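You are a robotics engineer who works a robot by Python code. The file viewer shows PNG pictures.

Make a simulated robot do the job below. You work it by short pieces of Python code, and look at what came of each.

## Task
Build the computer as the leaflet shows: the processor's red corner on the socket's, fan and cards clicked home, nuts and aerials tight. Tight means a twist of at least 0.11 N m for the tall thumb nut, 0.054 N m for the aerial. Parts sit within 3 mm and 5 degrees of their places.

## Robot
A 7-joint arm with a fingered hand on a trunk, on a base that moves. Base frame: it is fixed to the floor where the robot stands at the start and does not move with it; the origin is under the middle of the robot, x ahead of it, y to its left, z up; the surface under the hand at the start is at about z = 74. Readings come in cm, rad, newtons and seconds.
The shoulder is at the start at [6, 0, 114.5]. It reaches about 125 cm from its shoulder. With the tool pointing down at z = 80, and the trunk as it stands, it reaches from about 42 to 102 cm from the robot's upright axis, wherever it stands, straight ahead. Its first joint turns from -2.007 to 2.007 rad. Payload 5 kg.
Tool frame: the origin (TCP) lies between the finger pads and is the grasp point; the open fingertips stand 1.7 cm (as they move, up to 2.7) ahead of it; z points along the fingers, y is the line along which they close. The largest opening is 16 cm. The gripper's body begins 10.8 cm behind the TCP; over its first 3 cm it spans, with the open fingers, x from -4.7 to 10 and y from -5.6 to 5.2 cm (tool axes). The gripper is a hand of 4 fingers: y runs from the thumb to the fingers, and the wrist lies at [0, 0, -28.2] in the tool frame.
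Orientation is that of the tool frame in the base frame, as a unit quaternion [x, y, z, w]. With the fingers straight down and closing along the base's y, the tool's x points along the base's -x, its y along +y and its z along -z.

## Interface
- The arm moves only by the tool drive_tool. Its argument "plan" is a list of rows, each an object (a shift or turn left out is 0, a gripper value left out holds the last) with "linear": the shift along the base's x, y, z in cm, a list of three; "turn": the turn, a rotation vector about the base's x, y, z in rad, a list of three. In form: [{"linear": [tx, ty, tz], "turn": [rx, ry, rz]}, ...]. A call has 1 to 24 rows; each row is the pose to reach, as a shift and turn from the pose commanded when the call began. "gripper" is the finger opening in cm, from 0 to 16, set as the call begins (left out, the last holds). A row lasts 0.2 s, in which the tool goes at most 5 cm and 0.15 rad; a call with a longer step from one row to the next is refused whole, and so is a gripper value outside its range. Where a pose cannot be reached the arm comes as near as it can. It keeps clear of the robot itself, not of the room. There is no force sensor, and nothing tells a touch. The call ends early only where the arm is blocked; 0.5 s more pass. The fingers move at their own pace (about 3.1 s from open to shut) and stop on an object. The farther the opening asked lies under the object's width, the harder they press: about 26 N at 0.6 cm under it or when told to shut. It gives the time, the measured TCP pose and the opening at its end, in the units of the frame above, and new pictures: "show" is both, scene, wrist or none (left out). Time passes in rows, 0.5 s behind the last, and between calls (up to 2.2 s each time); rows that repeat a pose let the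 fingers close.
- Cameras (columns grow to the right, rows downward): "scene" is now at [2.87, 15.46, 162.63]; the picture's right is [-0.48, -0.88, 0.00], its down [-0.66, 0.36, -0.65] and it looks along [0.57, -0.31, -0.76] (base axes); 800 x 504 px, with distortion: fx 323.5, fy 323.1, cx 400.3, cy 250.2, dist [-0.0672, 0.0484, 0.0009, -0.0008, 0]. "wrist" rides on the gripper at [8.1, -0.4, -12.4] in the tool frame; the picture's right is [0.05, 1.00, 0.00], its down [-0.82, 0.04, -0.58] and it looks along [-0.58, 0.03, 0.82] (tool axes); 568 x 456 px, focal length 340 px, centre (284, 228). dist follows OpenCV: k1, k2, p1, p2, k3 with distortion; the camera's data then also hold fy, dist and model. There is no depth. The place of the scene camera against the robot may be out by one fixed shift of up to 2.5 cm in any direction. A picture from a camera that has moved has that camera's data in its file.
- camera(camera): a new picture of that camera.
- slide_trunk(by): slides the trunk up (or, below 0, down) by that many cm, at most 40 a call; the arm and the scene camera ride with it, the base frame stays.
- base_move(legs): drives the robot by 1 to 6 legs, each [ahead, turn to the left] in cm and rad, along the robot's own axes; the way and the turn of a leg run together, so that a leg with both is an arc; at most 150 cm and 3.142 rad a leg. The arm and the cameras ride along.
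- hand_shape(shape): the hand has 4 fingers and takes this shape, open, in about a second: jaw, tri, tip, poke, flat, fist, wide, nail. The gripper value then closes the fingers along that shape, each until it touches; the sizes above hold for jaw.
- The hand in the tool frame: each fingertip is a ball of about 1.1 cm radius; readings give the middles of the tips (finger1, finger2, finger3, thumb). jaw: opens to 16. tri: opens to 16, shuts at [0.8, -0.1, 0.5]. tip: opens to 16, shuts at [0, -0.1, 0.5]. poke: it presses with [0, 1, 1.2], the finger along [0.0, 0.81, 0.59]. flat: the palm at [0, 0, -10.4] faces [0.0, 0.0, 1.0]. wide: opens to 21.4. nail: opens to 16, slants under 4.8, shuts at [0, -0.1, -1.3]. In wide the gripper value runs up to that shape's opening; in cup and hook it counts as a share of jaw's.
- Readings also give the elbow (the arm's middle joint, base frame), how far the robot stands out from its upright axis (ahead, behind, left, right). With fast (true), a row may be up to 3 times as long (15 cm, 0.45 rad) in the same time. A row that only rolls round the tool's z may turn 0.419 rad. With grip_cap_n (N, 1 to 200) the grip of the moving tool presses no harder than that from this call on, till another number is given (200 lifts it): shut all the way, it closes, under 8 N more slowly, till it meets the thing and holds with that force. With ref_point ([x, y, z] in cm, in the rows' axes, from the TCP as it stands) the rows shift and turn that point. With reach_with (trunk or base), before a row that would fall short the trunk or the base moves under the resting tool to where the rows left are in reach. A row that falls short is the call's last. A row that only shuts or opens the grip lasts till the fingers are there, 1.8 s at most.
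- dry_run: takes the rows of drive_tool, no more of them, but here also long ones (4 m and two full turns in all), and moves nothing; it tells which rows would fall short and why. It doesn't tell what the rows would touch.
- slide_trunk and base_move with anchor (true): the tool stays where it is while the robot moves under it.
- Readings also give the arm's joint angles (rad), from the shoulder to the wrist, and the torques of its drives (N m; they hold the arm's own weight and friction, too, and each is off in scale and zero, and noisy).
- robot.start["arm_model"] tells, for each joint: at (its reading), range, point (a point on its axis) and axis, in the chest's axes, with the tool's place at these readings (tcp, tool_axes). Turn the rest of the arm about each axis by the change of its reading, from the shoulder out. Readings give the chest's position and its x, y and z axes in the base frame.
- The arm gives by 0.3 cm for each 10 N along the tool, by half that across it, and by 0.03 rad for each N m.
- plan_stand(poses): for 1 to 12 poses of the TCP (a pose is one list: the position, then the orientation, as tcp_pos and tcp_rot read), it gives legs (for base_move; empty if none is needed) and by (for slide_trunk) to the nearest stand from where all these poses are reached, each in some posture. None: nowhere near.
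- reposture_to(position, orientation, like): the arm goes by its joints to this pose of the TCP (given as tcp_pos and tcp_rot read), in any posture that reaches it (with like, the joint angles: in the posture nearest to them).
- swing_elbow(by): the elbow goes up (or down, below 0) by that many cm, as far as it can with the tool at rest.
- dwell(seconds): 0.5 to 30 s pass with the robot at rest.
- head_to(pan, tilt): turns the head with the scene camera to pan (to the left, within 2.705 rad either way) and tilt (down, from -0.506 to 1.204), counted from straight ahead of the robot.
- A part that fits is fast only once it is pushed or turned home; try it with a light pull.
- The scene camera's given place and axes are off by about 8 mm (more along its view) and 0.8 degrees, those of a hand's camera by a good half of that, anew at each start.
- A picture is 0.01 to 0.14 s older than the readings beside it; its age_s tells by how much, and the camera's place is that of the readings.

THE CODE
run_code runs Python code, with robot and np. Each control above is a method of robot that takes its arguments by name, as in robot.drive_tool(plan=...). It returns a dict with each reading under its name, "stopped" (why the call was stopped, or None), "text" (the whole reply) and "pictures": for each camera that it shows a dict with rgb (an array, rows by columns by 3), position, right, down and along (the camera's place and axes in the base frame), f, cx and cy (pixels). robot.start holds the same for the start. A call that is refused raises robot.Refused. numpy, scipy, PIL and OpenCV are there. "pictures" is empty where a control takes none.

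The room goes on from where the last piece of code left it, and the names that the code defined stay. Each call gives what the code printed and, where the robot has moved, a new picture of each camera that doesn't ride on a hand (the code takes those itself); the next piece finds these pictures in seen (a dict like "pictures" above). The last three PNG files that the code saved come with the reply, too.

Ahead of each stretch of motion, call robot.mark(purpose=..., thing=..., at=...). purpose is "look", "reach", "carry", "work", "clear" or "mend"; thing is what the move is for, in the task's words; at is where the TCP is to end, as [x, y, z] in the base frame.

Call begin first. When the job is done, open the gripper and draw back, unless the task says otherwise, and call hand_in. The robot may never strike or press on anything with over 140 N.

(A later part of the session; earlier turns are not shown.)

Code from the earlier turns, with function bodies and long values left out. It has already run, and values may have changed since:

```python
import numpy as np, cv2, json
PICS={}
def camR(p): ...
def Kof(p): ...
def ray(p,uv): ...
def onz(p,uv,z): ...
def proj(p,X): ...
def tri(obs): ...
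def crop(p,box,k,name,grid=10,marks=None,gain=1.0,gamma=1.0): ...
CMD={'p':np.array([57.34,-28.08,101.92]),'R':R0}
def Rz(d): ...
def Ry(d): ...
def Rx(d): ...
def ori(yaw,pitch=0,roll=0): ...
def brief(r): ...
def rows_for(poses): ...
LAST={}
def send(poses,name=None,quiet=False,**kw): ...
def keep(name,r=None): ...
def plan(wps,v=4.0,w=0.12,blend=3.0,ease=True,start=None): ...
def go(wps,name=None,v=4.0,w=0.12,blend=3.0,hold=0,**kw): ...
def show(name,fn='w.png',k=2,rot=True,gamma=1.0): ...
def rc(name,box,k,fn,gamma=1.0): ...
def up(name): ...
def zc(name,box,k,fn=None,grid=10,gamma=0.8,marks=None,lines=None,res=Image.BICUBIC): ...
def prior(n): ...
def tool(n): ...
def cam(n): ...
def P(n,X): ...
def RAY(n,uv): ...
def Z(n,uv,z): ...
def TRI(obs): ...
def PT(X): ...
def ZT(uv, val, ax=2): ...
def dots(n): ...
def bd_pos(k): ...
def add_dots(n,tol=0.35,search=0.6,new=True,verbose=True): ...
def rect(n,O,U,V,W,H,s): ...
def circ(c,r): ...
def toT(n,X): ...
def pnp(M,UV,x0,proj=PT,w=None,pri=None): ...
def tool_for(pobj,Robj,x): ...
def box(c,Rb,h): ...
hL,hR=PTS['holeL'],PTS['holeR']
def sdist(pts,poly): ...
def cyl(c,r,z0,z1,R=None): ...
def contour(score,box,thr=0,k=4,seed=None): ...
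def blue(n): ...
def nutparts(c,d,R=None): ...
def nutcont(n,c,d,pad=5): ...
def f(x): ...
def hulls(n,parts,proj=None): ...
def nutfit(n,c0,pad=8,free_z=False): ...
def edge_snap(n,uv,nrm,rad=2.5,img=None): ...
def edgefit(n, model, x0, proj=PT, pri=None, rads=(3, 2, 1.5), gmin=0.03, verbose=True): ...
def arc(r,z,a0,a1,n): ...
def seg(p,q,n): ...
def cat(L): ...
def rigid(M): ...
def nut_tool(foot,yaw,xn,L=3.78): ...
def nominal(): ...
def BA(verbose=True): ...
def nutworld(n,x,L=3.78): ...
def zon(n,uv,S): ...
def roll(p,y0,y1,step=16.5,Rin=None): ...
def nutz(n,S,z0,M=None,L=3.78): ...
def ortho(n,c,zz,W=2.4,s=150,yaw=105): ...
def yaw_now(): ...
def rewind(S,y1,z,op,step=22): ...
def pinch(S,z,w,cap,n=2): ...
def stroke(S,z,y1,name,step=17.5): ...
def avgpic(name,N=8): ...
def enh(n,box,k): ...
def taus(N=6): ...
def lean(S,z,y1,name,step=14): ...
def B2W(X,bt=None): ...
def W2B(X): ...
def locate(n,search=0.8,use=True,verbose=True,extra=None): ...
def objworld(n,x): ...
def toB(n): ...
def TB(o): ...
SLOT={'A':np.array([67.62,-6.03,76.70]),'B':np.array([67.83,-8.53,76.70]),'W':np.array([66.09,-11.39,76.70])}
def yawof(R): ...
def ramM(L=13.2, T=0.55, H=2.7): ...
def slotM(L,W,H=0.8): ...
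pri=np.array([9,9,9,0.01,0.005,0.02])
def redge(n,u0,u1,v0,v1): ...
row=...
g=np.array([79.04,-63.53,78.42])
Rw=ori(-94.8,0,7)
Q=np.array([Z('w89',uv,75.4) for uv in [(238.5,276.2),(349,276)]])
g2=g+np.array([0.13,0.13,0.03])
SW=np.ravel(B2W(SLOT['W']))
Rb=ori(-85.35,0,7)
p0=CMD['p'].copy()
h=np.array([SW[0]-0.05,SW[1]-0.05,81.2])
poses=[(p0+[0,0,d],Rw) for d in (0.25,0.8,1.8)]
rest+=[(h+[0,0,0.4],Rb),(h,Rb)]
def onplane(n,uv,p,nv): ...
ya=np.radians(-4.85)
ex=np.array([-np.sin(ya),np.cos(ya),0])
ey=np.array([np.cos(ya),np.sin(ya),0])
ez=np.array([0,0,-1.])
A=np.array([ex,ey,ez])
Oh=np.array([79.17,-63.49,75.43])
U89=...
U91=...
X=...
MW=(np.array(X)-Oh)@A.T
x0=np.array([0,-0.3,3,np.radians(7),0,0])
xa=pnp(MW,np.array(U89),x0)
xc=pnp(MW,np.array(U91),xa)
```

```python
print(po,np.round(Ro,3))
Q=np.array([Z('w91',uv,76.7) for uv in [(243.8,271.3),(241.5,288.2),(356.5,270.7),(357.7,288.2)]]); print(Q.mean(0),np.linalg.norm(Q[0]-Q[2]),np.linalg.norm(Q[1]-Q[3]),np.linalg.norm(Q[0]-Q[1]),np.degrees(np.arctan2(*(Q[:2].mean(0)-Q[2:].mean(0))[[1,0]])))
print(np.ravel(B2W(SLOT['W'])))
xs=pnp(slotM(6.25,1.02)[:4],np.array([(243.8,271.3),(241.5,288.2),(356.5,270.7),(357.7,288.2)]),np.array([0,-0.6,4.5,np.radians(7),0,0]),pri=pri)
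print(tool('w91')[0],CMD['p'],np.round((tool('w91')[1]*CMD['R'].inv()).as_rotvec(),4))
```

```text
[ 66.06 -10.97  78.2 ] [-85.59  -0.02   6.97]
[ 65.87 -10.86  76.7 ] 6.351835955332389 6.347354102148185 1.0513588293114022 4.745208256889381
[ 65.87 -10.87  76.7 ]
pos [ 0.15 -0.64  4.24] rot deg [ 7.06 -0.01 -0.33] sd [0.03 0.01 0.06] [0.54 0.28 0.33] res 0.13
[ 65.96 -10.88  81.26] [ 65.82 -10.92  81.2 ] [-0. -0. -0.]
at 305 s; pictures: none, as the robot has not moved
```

```python
Rb=ori(-85.2,0,5.8)
off=tool('w91')[0]-CMD['p']; off=0.5*off+0.5*np.array([0.08,0.02,0.03]); print(off)
tgt=np.array([65.87,-10.865,76.7])-Rb.apply(xc[:3])-off; print(tgt)
r=send([(tgt+[0,0,1.15],Rb),(tgt+[0,0,0.8],Rb),(tgt+[0,0,0.7],Rb)],'w92')
locate('w92'); print('by map',toT('w92',np.ravel(B2W(SLOT['W']))), 'want', xc[:3]+Rb.inv().apply([0,0,-0.7]))
zc('w92',(205,210,375,310),8,'b.png',gamma=0.9)
```

```text
[0.11 0.03 0.04]
[ 65.73 -10.8   79.71]
t 306.6 stop None tcp [65.74, -10.65, 80.55] err [0.01 0.15 0.14] rerr [-0. -0.  0.] gap 4.87 
  q [0.119, 0.717, -0.089, 2.026, 0.288, 0.312, -0.539] tau [0.11, -28.82, -2.01, -11.59, -0.16, -0.72, 0.19]
w92 matched 13 of 15 board [-0.16  0.52 -0.46] mean [-0.12  0.49 -0.53] tool-cmd [0.07 0.09 0.09] [ 0. -0.  0.]
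by map [-0.17 -0.34  3.79] want [-0.1  -0.36  3.74]
at 307 s; pictures: scene, b.png
```

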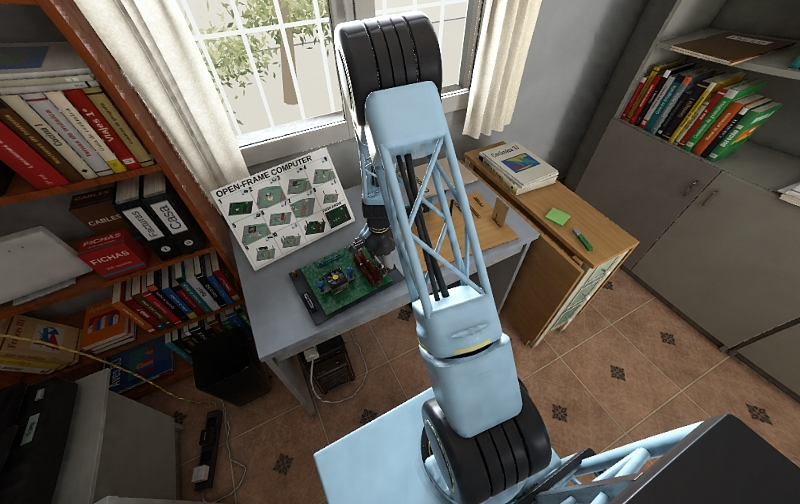

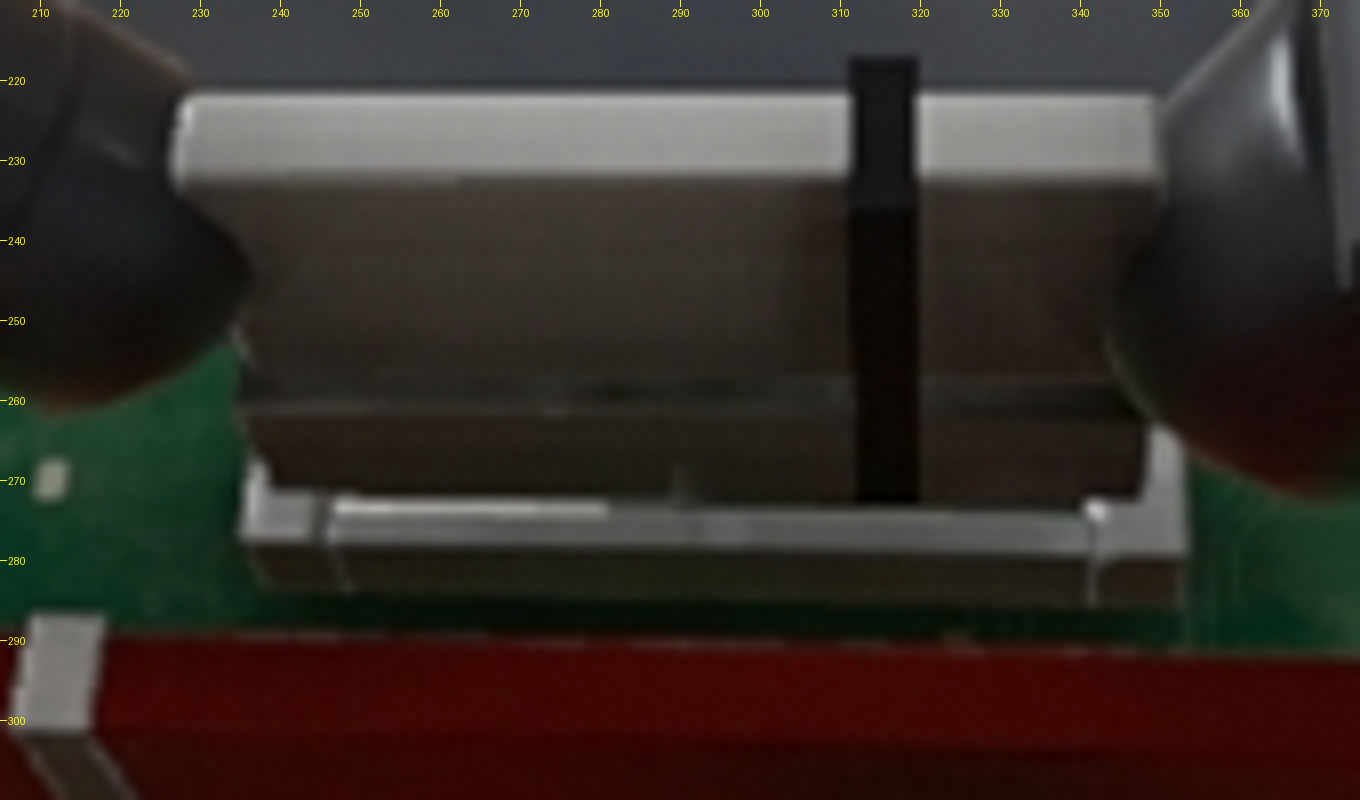

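```python
p1=CMD['p']+CMD['R'].apply([-0.11,-0.02,0])
r=send([(p1+[0,0,-0.1],Rb),(p1+[0,0,-0.45],Rb),(p1+[0,0,-0.8],Rb)],'w93')
locate('w93'); print('by map',toT('w93',np.ravel(B2W(SLOT['W']))))
zc('w93',(205,210,375,310),8,'b.png',gamma=0.9)
```

```text
t 307.4 stop None tcp [65.85, -10.87, 80.02] err [0.14 0.04 0.41] rerr [-0. -0.  0.] gap 4.87 
  q [0.124, 0.728, -0.086, 2.021, 0.288, 0.307, -0.541] tau [0.02, -26.67, -1.57, -10.97, -0.25, -0.83, 0.2]
w93 matched 12 of 12 board [-0.09  0.52 -0.45] mean [-0.12  0.49 -0.53] tool-cmd [0.16 0.03 0.39] [ 0. -0.  0.]
by map [ 0.01 -0.34  3.28]
at 307 s; pictures: scene, b.png
```

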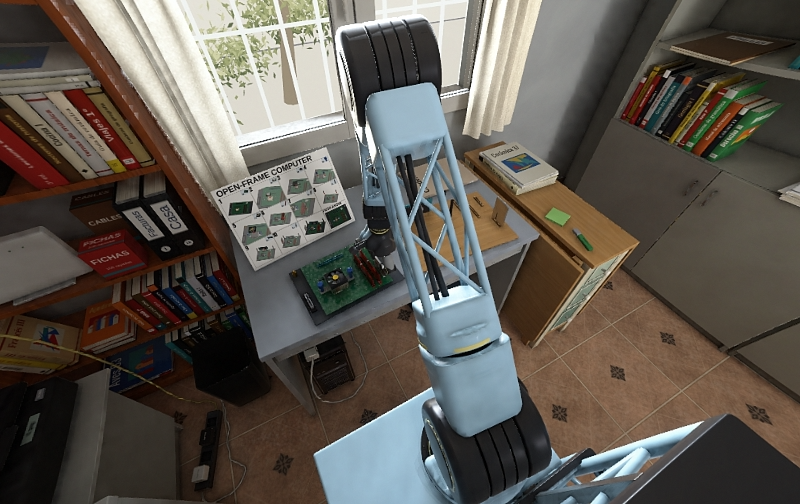

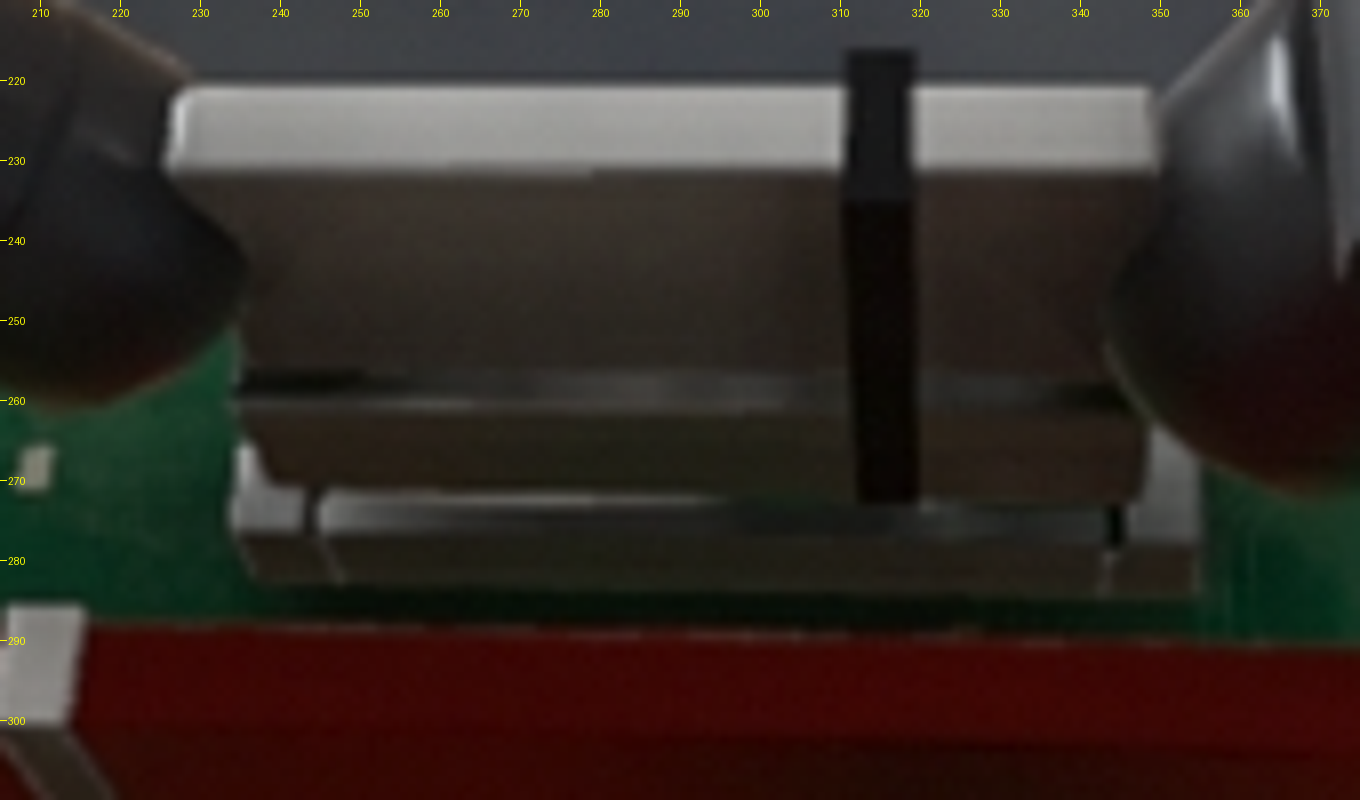

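```python
robot.mark(purpose='work',thing='small white card',at=[65.8,-10.8,79.5])
p1=CMD['p']+CMD['R'].apply([0.09,-0.03,0])
r=send([(p1+[0,0,0.0],Rb),(p1+[0,0,-0.3],Rb),(p1+[0,0,-0.7],Rb),(p1+[0,0,-1.1],Rb)],'w94')
print(LAST['fingertips'])
locate('w94'); print('by map',toT('w94',np.ravel(B2W(SLOT['W']))))
zc('w94',(205,200,375,300),8,'b.png',gamma=0.9)
show('w94','a.png',gamma=0.7)
```

```text
t 308.5 stop None tcp [65.83, -10.89, 79.39] err [ 0.15 -0.07  0.88] rerr [ 0.   -0.01  0.  ] gap 4.93 
  q [0.129, 0.738, -0.079, 2.023, 0.29, 0.291, -0.543] tau [-0.22, -20.68, 0.24, -6.2, -0.18, -0.25, 0.14]
[[2.96, 9.58, 0.37], [0.01, 3.3, 0.52], [-2.95, 9.46, 0.43], [0.03, -3.59, 0.28]]
w94 matched 11 of 11 board [-0.12  0.45 -0.49] mean [-0.12  0.49 -0.53] tool-cmd [0.15 0.01 0.88] [ 0.   -0.01  0.  ]
by map [-0.06 -0.25  2.68]
at 309 s; pictures: scene, b.png, a.png
```

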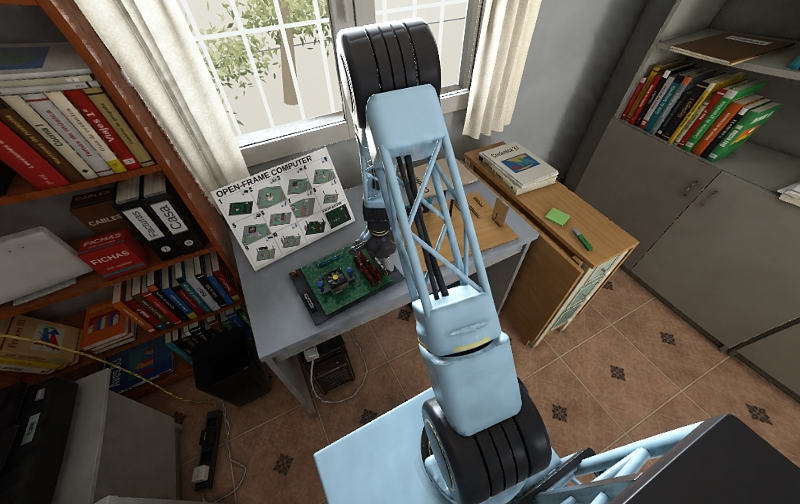

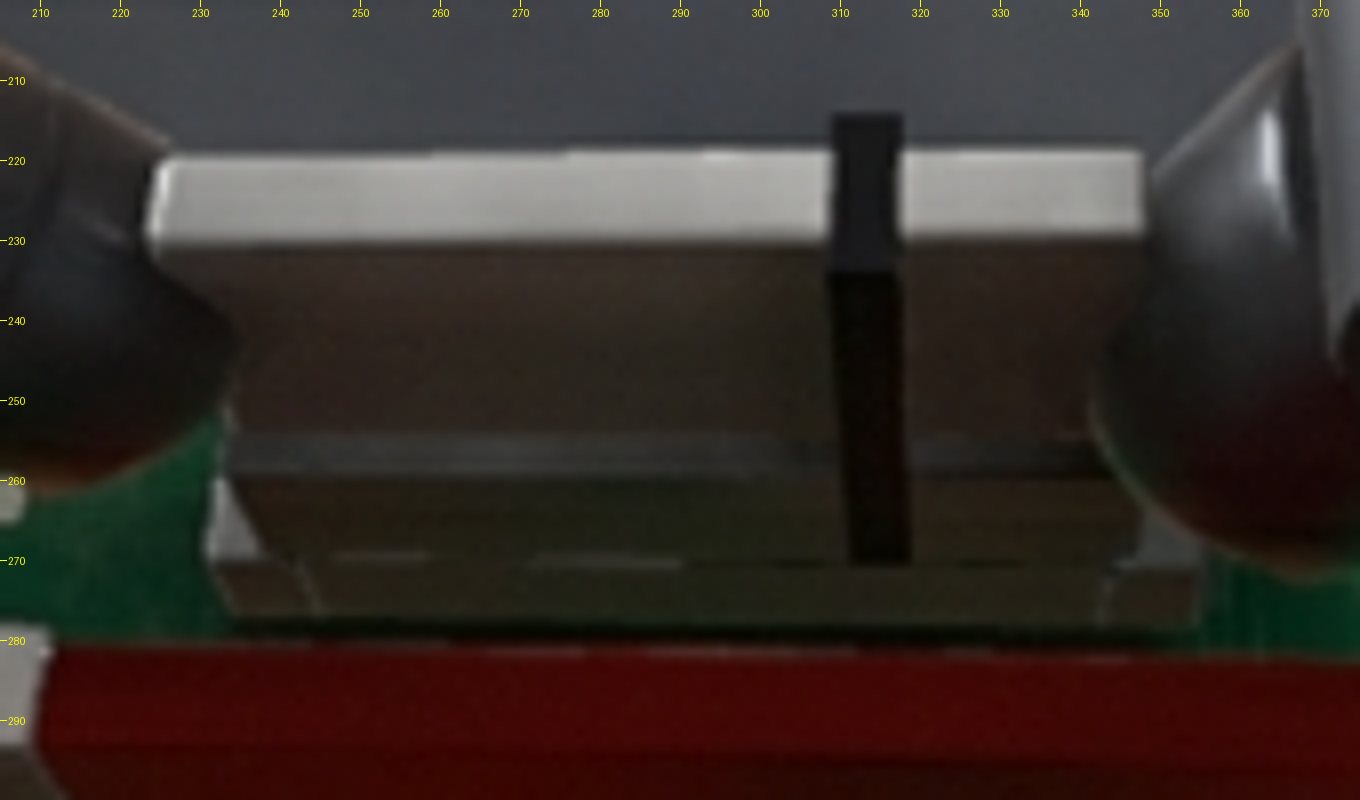

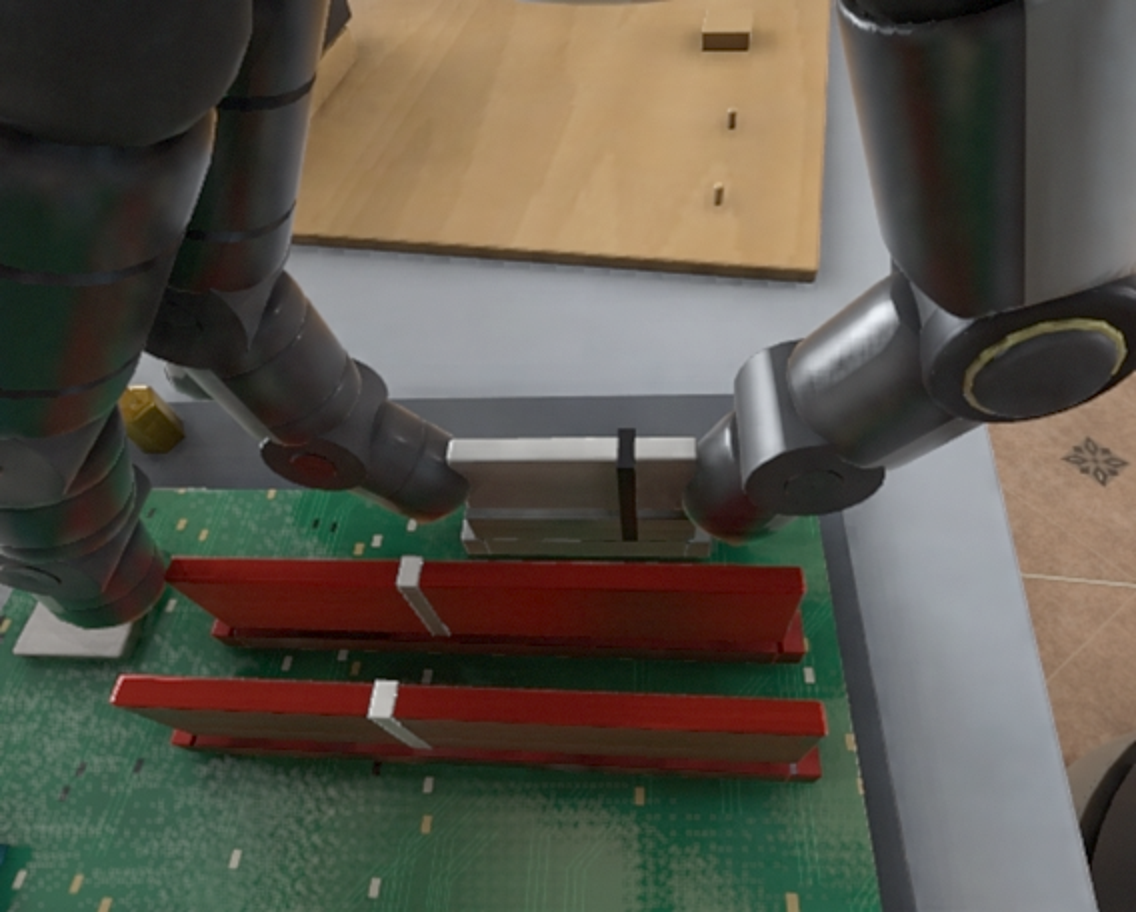

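```python
p1=CMD['p'].copy()
r=send([(p1+[0,0,0.45],Rb),(p1+[0,0,0.85],Rb)],'w95')
p1=CMD['p'].copy()
r=send([(p1+[0,0,0.1],Rb),(p1+[0,0,0.35],Rb),(p1+[0,0,0.55],Rb),(p1+[0,0,0.65],Rb)],'w96',grip_cap_n=7)
zc('w96',(205,200,375,300),8,'b.png',gamma=0.9)
```

```text
t 309.3 stop None tcp [65.77, -10.93, 79.43] err [ 0.09 -0.11  0.07] rerr [ 0. -0.  0.] gap 4.9 
  q [0.127, 0.735, -0.08, 2.025, 0.288, 0.297, -0.541] tau [-0.2, -27.15, -0.89, -9.1, -0.26, 0.01, 0.2]
t 310.6 stop None tcp [65.73, -10.81, 79.83] err [ 0.05  0.01 -0.18] rerr [ 0. -0. -0.] gap 4.85 
  q [0.124, 0.728, -0.084, 2.026, 0.284, 0.302, -0.538] tau [-0.46, -31.68, -1.34, -11.58, -0.21, -0.23, 0.21]
at 311 s; pictures: scene, b.png
```

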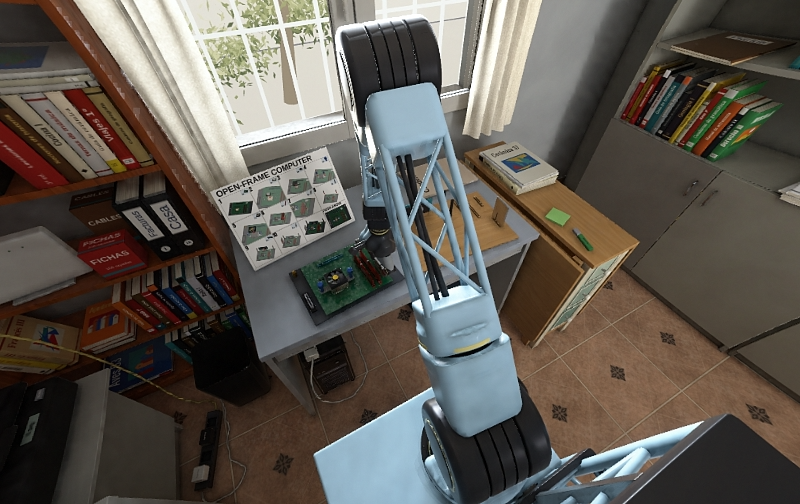

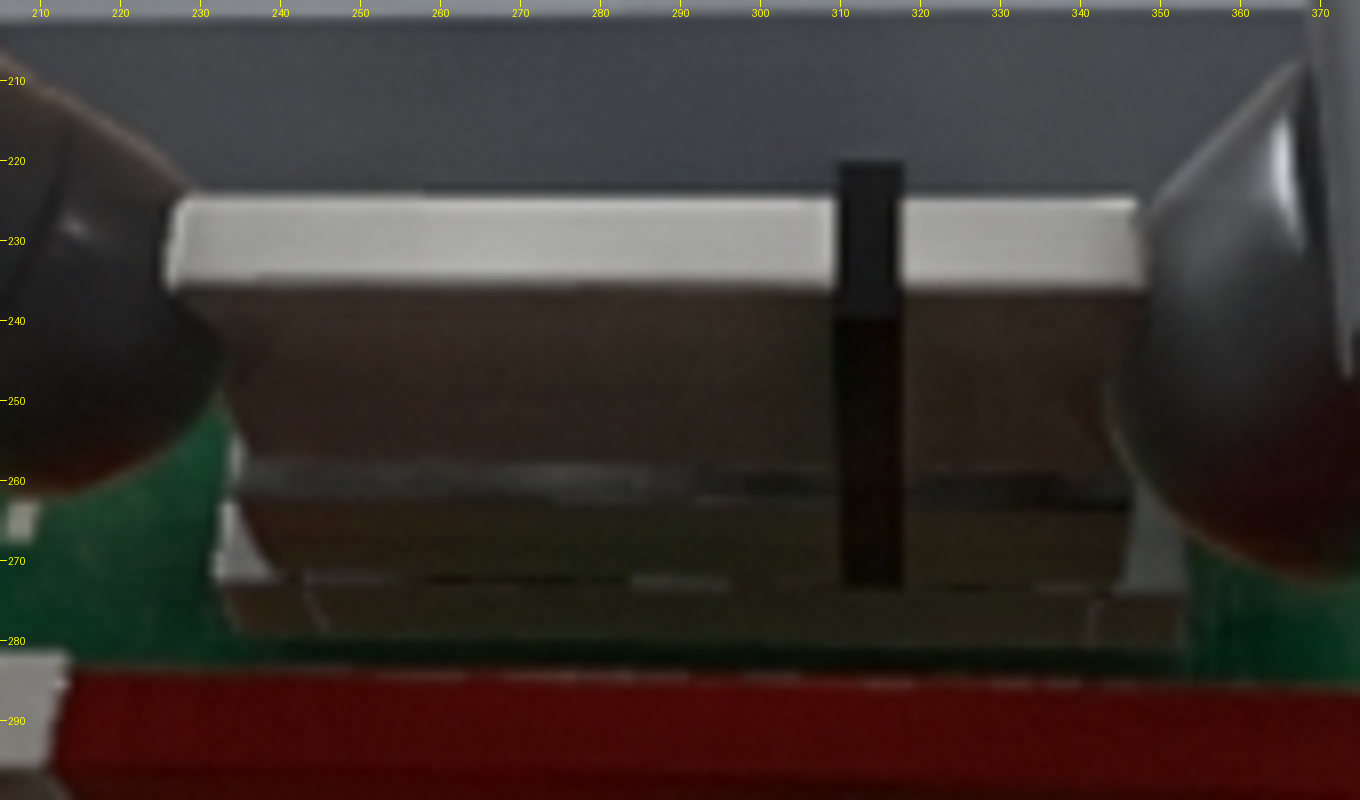

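```python
from PIL import Image, ImageDraw
def sheet(names,X,fn,half=26,k=8,board=True,gamma=0.7,marks=None):
    tiles=[]
    for n in names:
        num=int(''.join(c for c in n[1:] if c.isdigit())[:2]) if not n.startswith('w1') or len(n)<4 else int(n[1:4])
        Xw=np.ravel(B2W(X)) if (board and num>=55) else X
        u,v=np.ravel(P(n,Xw)); u=int(round(u)); v=int(round(v))
        zc(n,(u-half,v-half,u+half,v+half),k,'tmp.png',gamma=gamma,grid=5)
        im=Image.open('tmp.png').convert('RGB').copy(); ImageDraw.Draw(im).text((30,20),n,fill=(0,255,255)); tiles.append(im)
    W=tiles[0].width; nc=min(3,len(tiles)); nr=(len(tiles)+nc-1)//nc
    S=Image.new('RGB',(W*nc,W*nr))
    for i,t in enumerate(tiles): S.paste(t,((i%nc)*W,(i//nc)*W))
    S.save(fn)
XR=np.array([81.3,-14.0,76.8]); XL=np.array([78.5,15.5,76.8])
for X in (XR,XL):
    print([ (n,np.ravel(P(n,X)).round().astype(int).tolist()) for n in PICS if n.startswith('w') and 25<np.ravel(P(n,X))[0]<545 and 20<np.ravel(P(n,X))[1]<435 and (X-PICS[n]['position'])@PICS[n]['along']>0])
sheet(['w22','w43','w55','w88','w91','w49'],XR,'a.png')
import os; os.remove('tmp.png')
```

```text
[('w0', [198, 187]), ('w1', [418, 214]), ('w8', [188, 110]), ('w9', [152, 49]), ('w10', [146, 44]), ('w11', [147, 45]), ('w18', [166, 93]), ('w19', [157, 78]), ('w20', [150, 60]), ('w21', [169, 114]), ('w22', [302, 75]), ('w23', [302, 27]), ('w24', [303, 25]), ('w25', [300, 74]), ('w31', [190, 42]), ('w360', [505, 81]), ('w390', [226, 36]), ('w40', [249, 40]), ('w43', [323, 47]), ('w44', [288, 28]), ('w45', [144, 45]), ('w46', [40, 98]), ('w49', [326, 101]), ('w50', [327, 86]), ('w540', [115, 121]), ('w55', [239, 83]), ('w56', [241, 78]), ('w57', [125, 110]), ('w62', [157, 83]), ('w63', [153, 74]), ('w64', [152, 73]), ('w65', [156, 77]),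 ('w21b', [169, 114]), ('w55b', [238, 86]), ('w49b', [326, 101]), ('w66', [152, 71]), ('w67', [154, 75]), ('w68', [170, 121]), ('w72', [101, 172]), ('w73', [95, 158]), ('w74', [91, 152]), ('w75', [87, 144]), ('w76', [82, 139]), ('w77', [84, 140]), ('w78', [82, 145]), ('w79', [85, 147]), ('w80', [114, 197]), ('w83', [104, 139]), ('w84', [104, 129]), ('w85', [97, 116]), ('w86', [98, 116]), ('w87', [98, 119]), ('w88', [128, 172]), ('w91', [79, 221]), ('w92', [69, 207]), ('w93', [64, 205]), ('w94', [58, 198]), ('w95', [58, 200]), ('w96', [62, 202])]
[('w1', [175, 206]), ('w26', [454, 176]), ('w27', [456, 172]), ('w28', [458, 169]), ('w29', [518, 247]), ('w30', [500, 231]), ('w32', [510, 249]), ('w33', [511, 249]), ('w34', [512, 249]), ('w35', [511, 247]), ('w360', [166, 150]), ('w362', [510, 247]), ('w37', [446, 178]), ('w38', [421, 161]), ('w390', [36, 304]), ('w40', [39, 294]), ('w43', [76, 240]), ('w44', [46, 253]), ('w51', [414, 97]), ('w520', [413, 98]), ('w521', [413, 98]), ('w522', [414, 97]), ('w523', [412, 98]), ('w532', [413, 96]), ('w543', [468, 113]), ('w51b', [414, 97])]
at 311 s; pictures: a.png
```

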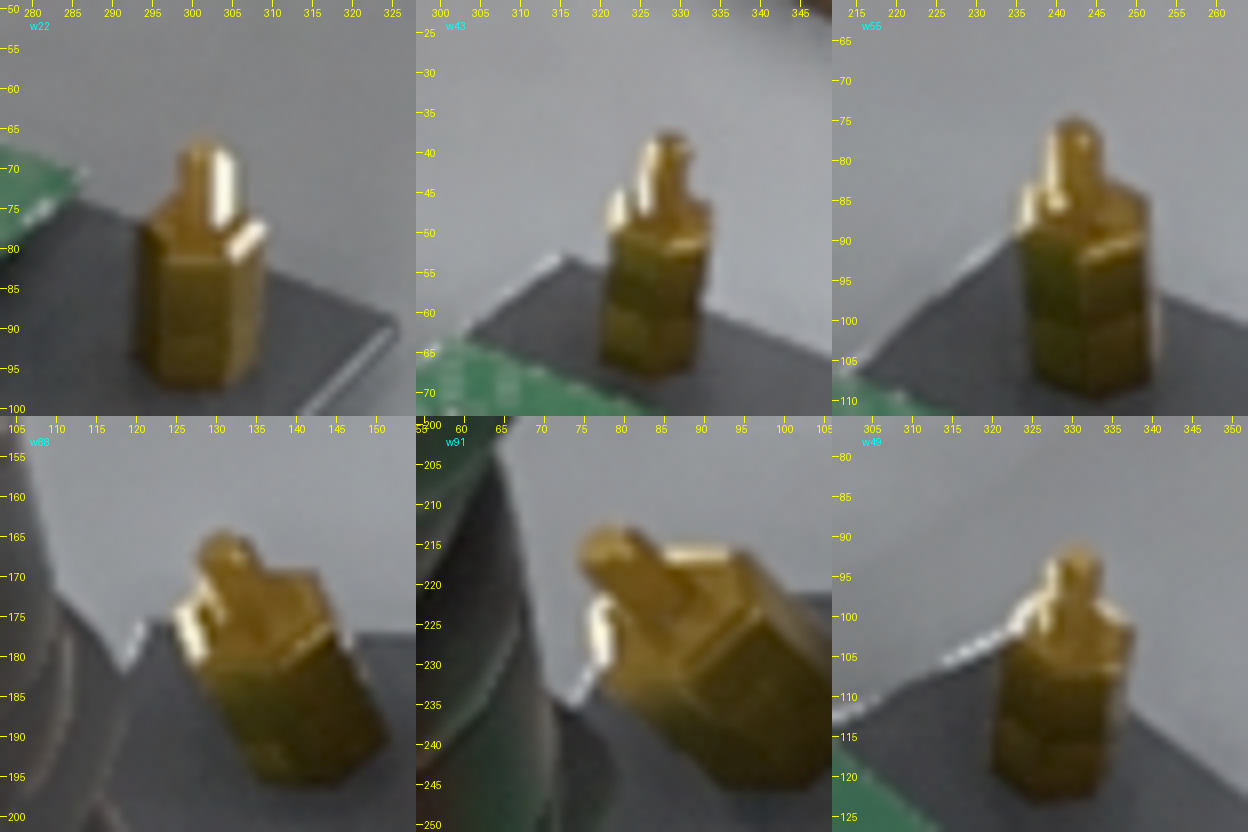

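```python
tR=TB({'w22':(301.8,68.3),'w43':(328.5,39.3),'w55':(242.3,77),'w88':(131,167.3),'w91':(78.5,215.8),'w49':(330.5,93.3)}); print(tR)
hR=TB({'w22':(301.3,77.3),'w43':(327.3,47.3),'w55':(243.3,86.8),'w88':(135,175.5),'w91':(86.7,224.5),'w49':(329.7,101.8)}); print(hR)
sheet(['w26','w29','w37','w43','w51','w360'],XL,'a.png')
zc('w69',(110,330,360,430),5,'b.png',gamma=0.6)
zc('w70',(30,270,390,420),4,'c.png',gamma=0.6)
os.remove('tmp.png')
```

```text
Traceback (most recent call last):
  File "code144", line 1, in <module>
    tR=TB({'w22':(301.8,68.3),'w43':(328.5,39.3),'w55':(242.3,77),'w88':(131,167.3),'w91':(78.5,215.8),'w49':(330.5,93.3)}); print(tR)
  File "code90", line 10, in TB
    X,e=TRI({toB(n):uv for n,uv in o.items()});return X,e
             ~~~^^^
  File "code90", line 5, in toB
    if int(n[1:3])<55 or n in ['w520','w521','w522','w523']: POSE[n+'b']=POSE[n]
                                                                         ~~~~^^^
KeyError: 'w43'
at 311 s; pictures: none, as the robot has not moved
```

```python
def premove(n): return int(n[1:3])<55 if len(n)>2 else True
def TB2(o):
    Am=np.zeros((3,3)); b=np.zeros(3); L=[]
    for n,uv in o.items():
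        p,d=RAY(n,uv); d=d/np.linalg.norm(d)
        if not premove(n):
            q=np.ravel(W2B(p+d)); p=np.ravel(W2B(p)); d=q-p
        M=np.eye(3)-np.outer(d,d); Am+=M; b+=M@p; L.append((M,p))
    X=np.linalg.solve(Am,b); return X,np.array([np.linalg.norm(M@(X-p)) for M,p in L])
tR=TB2({'w22':(301.8,68.3),'w43':(328.5,39.3),'w55':(242.3,77),'w88':(131,167.3),'w91':(78.5,215.8),'w49':(330.5,93.3)}); print(tR)
hR=TB2({'w22':(301.3,77.3),'w43':(327.3,47.3),'w55':(243.3,86.8),'w88':(135,175.5),'w91':(86.7,224.5),'w49':(329.7,101.8)}); print(hR)
sheet(['w26','w29','w37','w43','w51','w360'],XL,'a.png')
zc('w69',(110,330,360,430),5,'b.png',gamma=0.6)
zc('w70',(30,270,390,420),4,'c.png',gamma=0.6)
os.remove('tmp.png')
```

```text
(array([ 80.91, -14.18,  77.67]), array([0.03, 0.03, 0.01, 0.03, 0.02, 0.03]))
(array([ 80.9 , -14.17,  76.79]), array([0.02, 0.04, 0.  , 0.03, 0.06, 0.04]))
at 311 s; pictures: a.png, b.png, c.png
```

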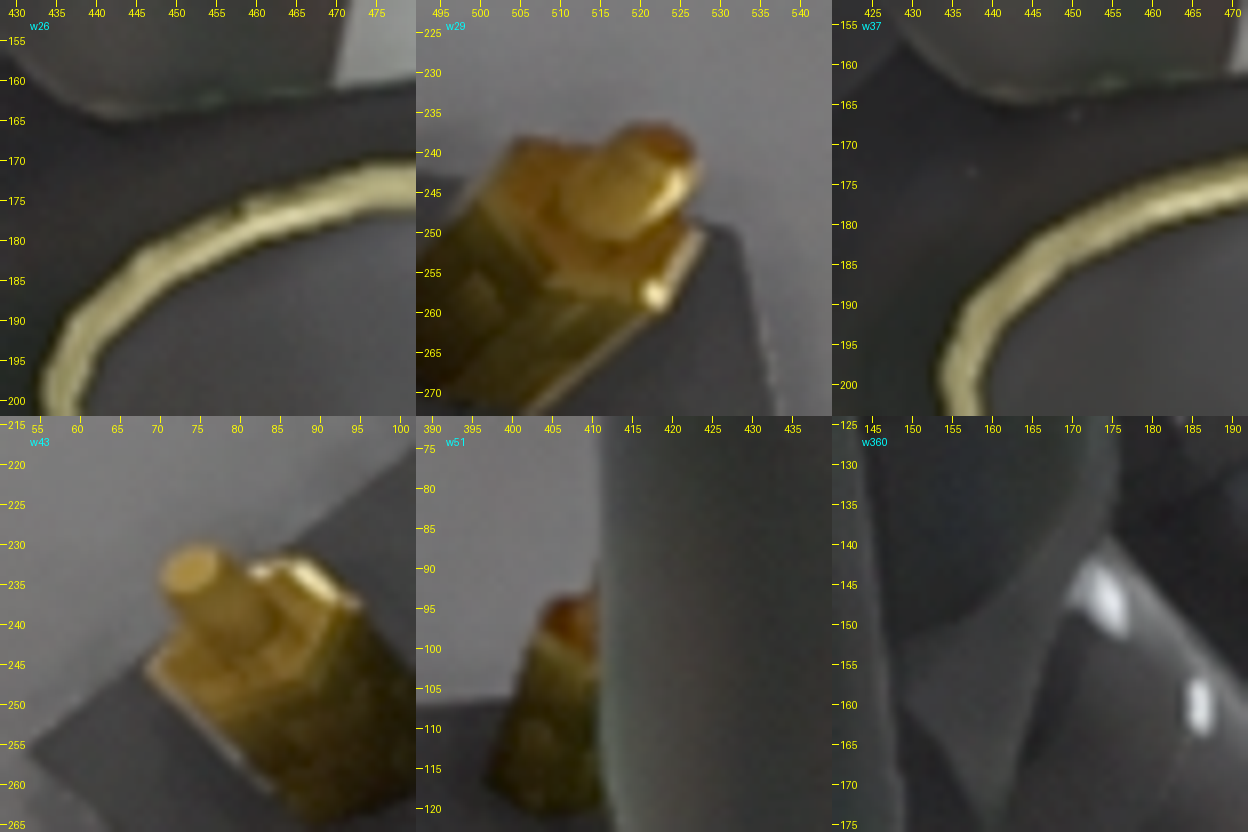

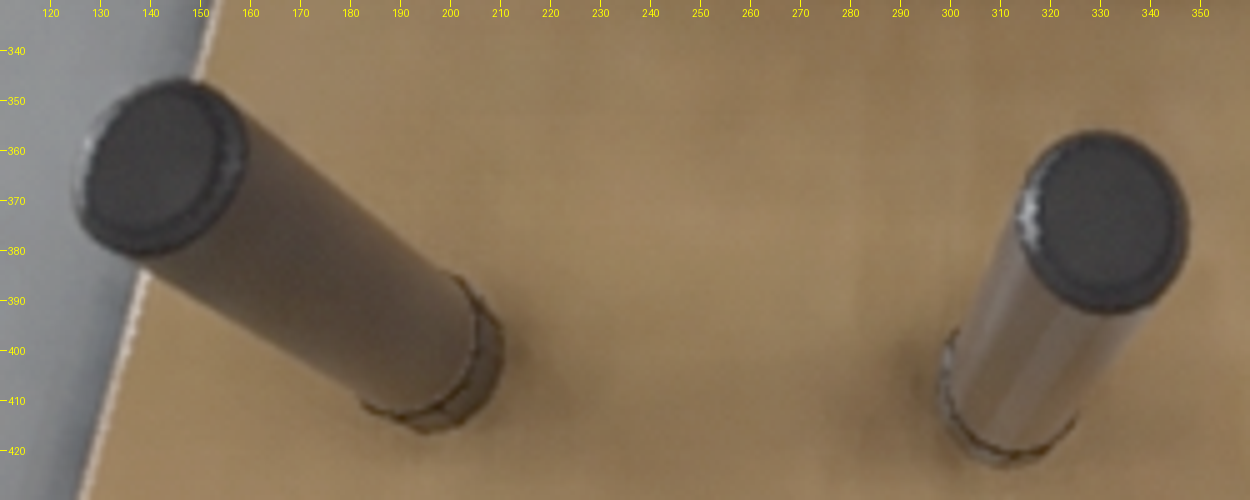

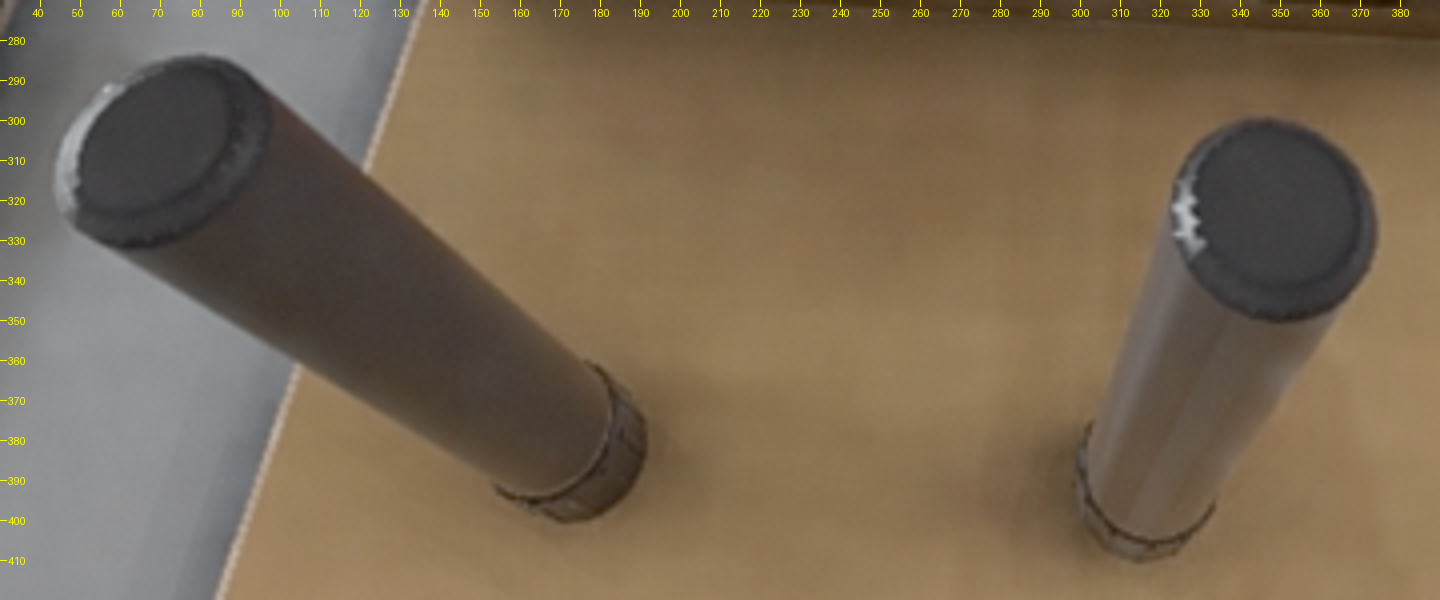

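```python
print('L top',TB2({'w29':(522,239.3),'w43':(74,233.2)}))
print('L hex',TB2({'w29':(513.7,248),'w43':(81.3,241.3)}))
print('a1 top',TRI({'w69':(331,373.8),'w70':(349.3,322),'w3n':(304,161)}))
print('a2 top',TRI({'w69':(140.3,362.7),'w70':(68.5,305.5),'w3n':(296.8,121.5)}))
print('a1 bot',TRI({'w69':(311.3,409),'w70':(314.5,394),'w3n':(300.3,214.3)}))
print('a2 bot',TRI({'w69':(197.7,403),'w70':(175.5,384.5),'w3n':(294,177.8)}))
for n in ['w3n']:
    print(Z(n,(299.2,162),83.3),Z(n,(309,162),83.3))
print(Z('w70',(323.3,324),83.3),Z('w70',(374.3,326),83.3))
print(Z('w70',(299.5,390),75.5),Z('w70',(333.5,392),75.5))
show('w1','a.png',gamma=0.9)
show('w0','b.png',gamma=0.9)
print(np.round(PICS['w0']['tcp'],1),np.round(PICS['w1']['tcp'],1))
```

```text
L top (array([78.17, 15.3 , 77.74]), array([0.01, 0.01]))
L hex (array([78.21, 15.31, 76.77]), array([0.03, 0.03]))
a1 top (array([ 77.55, -47.69,  83.7 ]), array([0.53, 1.25, 0.21]))
a2 top (array([ 83.47, -48.17,  83.77]), array([0.93, 3.7 , 0.57]))
a1 bot (array([ 77.55, -47.67,  74.94]), array([0.44, 2.05, 0.49]))
a2 bot (array([ 83.45, -48.13,  74.98]), array([0.67, 1.55, 0.29]))
[ 77.9  -47.32  83.3 ] [ 77.73 -48.29  83.3 ]
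[ 78.02 -47.78  83.3 ] [ 76.92 -47.71  83.3 ]
[ 78.21 -47.67  75.5 ] [ 76.84 -47.57  75.5 ]
[ 57.4 -28.1 102. ] [63.  -0.  97.1]
at 311 s; pictures: a.png, b.png
```

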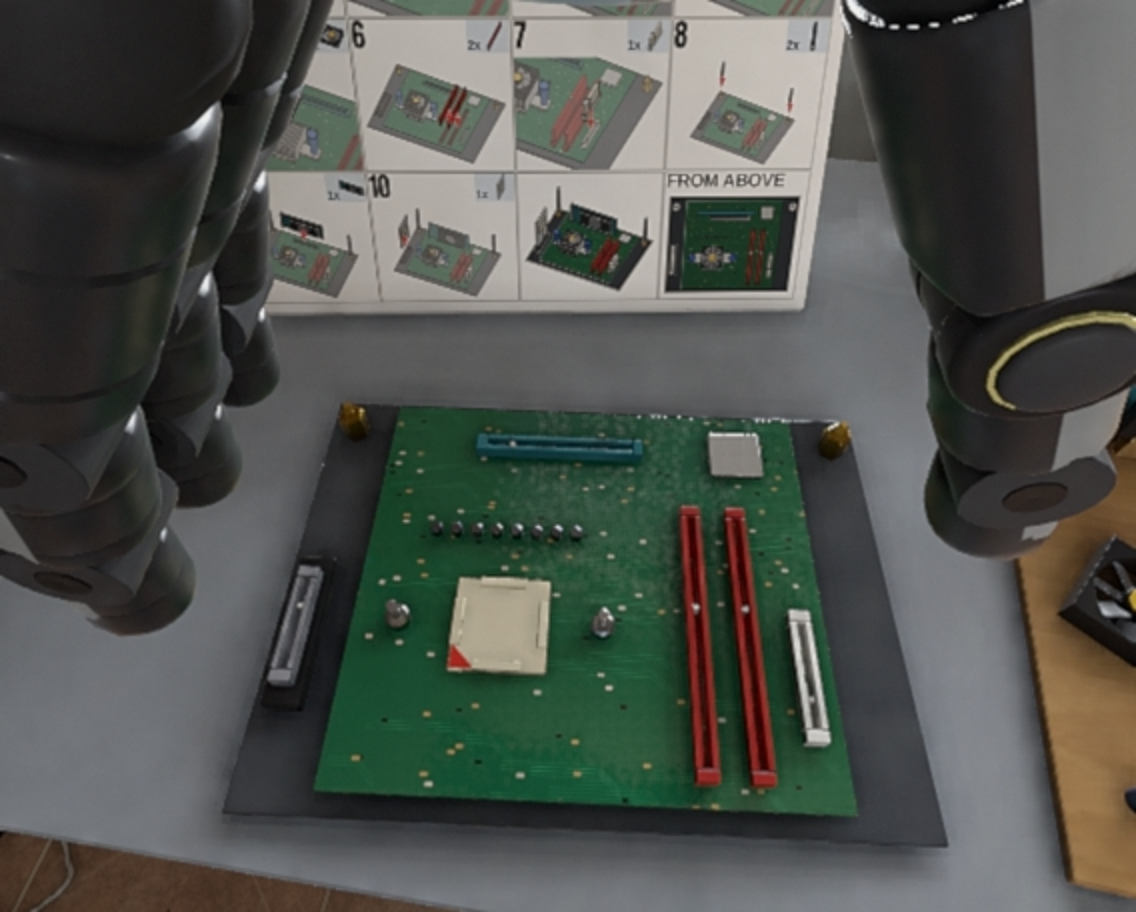

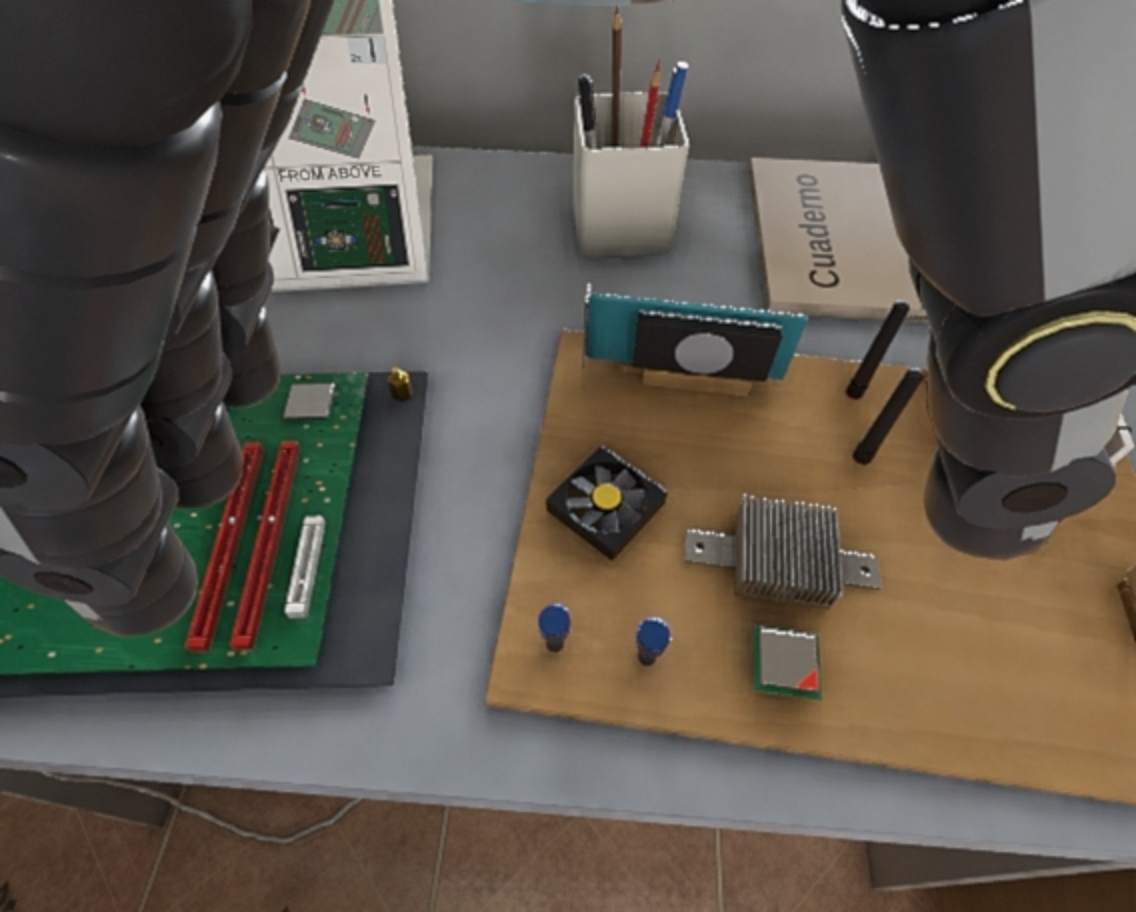

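```python
POST={'R':np.array([80.905,-14.175,77.7]),'L':np.array([78.19,15.30,77.7])}
p0=CMD['p'].copy()
robot.mark(purpose='clear',thing='small white card',at=[p0[0],p0[1],84.5])
r=send([(p0,Rb),(p0+[0,0,0.15],Rb),(p0+[0,0,1.5],Rb),(p0+[0,0,4.5],Rb)],'w97',gripper=6.7,grip_cap_n=200)
locate('w97')
show('w97','a.png',gamma=0.7)
g=np.array([77.5,-47.68,80.9]); Ra=ori(25)
robot.mark(purpose='reach',thing='first aerial',at=list(g))
ps=plan([([68,-19,88.0],ori(-60,0,3)),(g+[0,0,8.0],Ra),(g+[0,0,2.0],Ra)],v=4.0,w=0.14)
ps+=[(g+[0,0,0.6],Ra),(g,Ra)]
for p,R in ps: print(np.round(p,1),round(yawof(R)),end=' ')
print(len(ps))
rows=[row(p,R) for p,R in ps]
print(robot.dry_run(plan=rows)['text'][:400])
print([(j['at'],j['range']) for j in robot.start['arm_model']['joints']] if 'joints' in robot.start['arm_model'] else robot.start['arm_model'])
```

```text
t 312.9 stop None tcp [65.39, -10.83, 84.63] err [-0.29 -0.01  0.12] rerr [ 0. -0. -0.] gap 6.62 
  q [0.105, 0.641, -0.11, 2.042, 0.265, 0.372, -0.518] tau [-0.12, -28.41, -2.24, -12.67, -0.25, -0.75, 0.22]
w97 matched 13 of 16 board [-0.11  0.51 -0.68] mean [-0.12  0.49 -0.53] tool-cmd [-0.19  0.    0.1 ] [ 0.   -0.01  0.  ]
[ 65.9 -11.7  84.9] -83 [ 66.6 -14.   85.9] -75 [ 67.3 -16.5  86.9] -68 [ 68.1 -19.1  87.8] -60 [ 68.9 -21.8  88.1] -52 [ 69.8 -24.4  88.2] -44 [ 70.7 -27.1  88.3] -36 [ 71.6 -29.8  88.3] -28 [ 72.4 -32.4  88.4] -20 [ 73.3 -35.1  88.5] -12 [ 74.2 -37.8  88.6] -4 [ 75.1 -40.4  88.7] 4 [ 76.  -43.1  88.8] 11 [ 76.9 -45.8  88.8] 19 [ 77.4 -47.4  87.4] 25 [ 77.5 -47.7  84.2] 25 [ 77.5 -47.7  82.9] 25 [ 77.5 -47.7  81.5] 25 [ 77.5 -47.7  80.9] 25 19
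every row is in reach
fingertips at the last pose, as now bent (base frame): [[69.5, -37.6, 82.4], [75.6, -43.7, 80.2], [74.9, -35.1, 82.4], [79.5, -51.8, 80.5]]
{'at': [0.85434, 0.41068, 0.4311, 1.96419, -0.23143, 0.81402, -1.86576], 'range': [[-1.95477, 1.95477], [-0.31416, 2.70526], [-2.56563, 2.56563], [0.03491, 2.56563], [-2.86234, 2.86234], [-2.00713, 2.00713], [-3.00197, 3.00197]], 'point': [[5.99, 0.01, -9.99], [5.99, 0.01, 0.01], [9.92, -4.5, 13.74], [22.8, -16.55, 44.21], [35.54, -21.46, 37.15], [57.34, -28.08, 15.64], [57.34, -28.08, 8.64]], 'axis': [[0.0001, -0.0001, -1.0], [0.7541, 0.6567, 0.0], [0.2622, -0.3011, 0.9169], [0.4336, 0.8855, 0.1668], [0.6958, -0.2114, -0.6865], [0.2907, 0.9568, 0.0], [0.0001, 0.0, -1.0]], 'slides': [False, False, False, False, False, False, False], 'tcp': [57.34, -28.08, -12.54], 'tool_axes': [[-1.0, 0.0, -0.0001], [0.0, 1.0, 0.0], [0.0001, 0.0, -1.0]]}
at 313 s; pictures: scene, a.png
```

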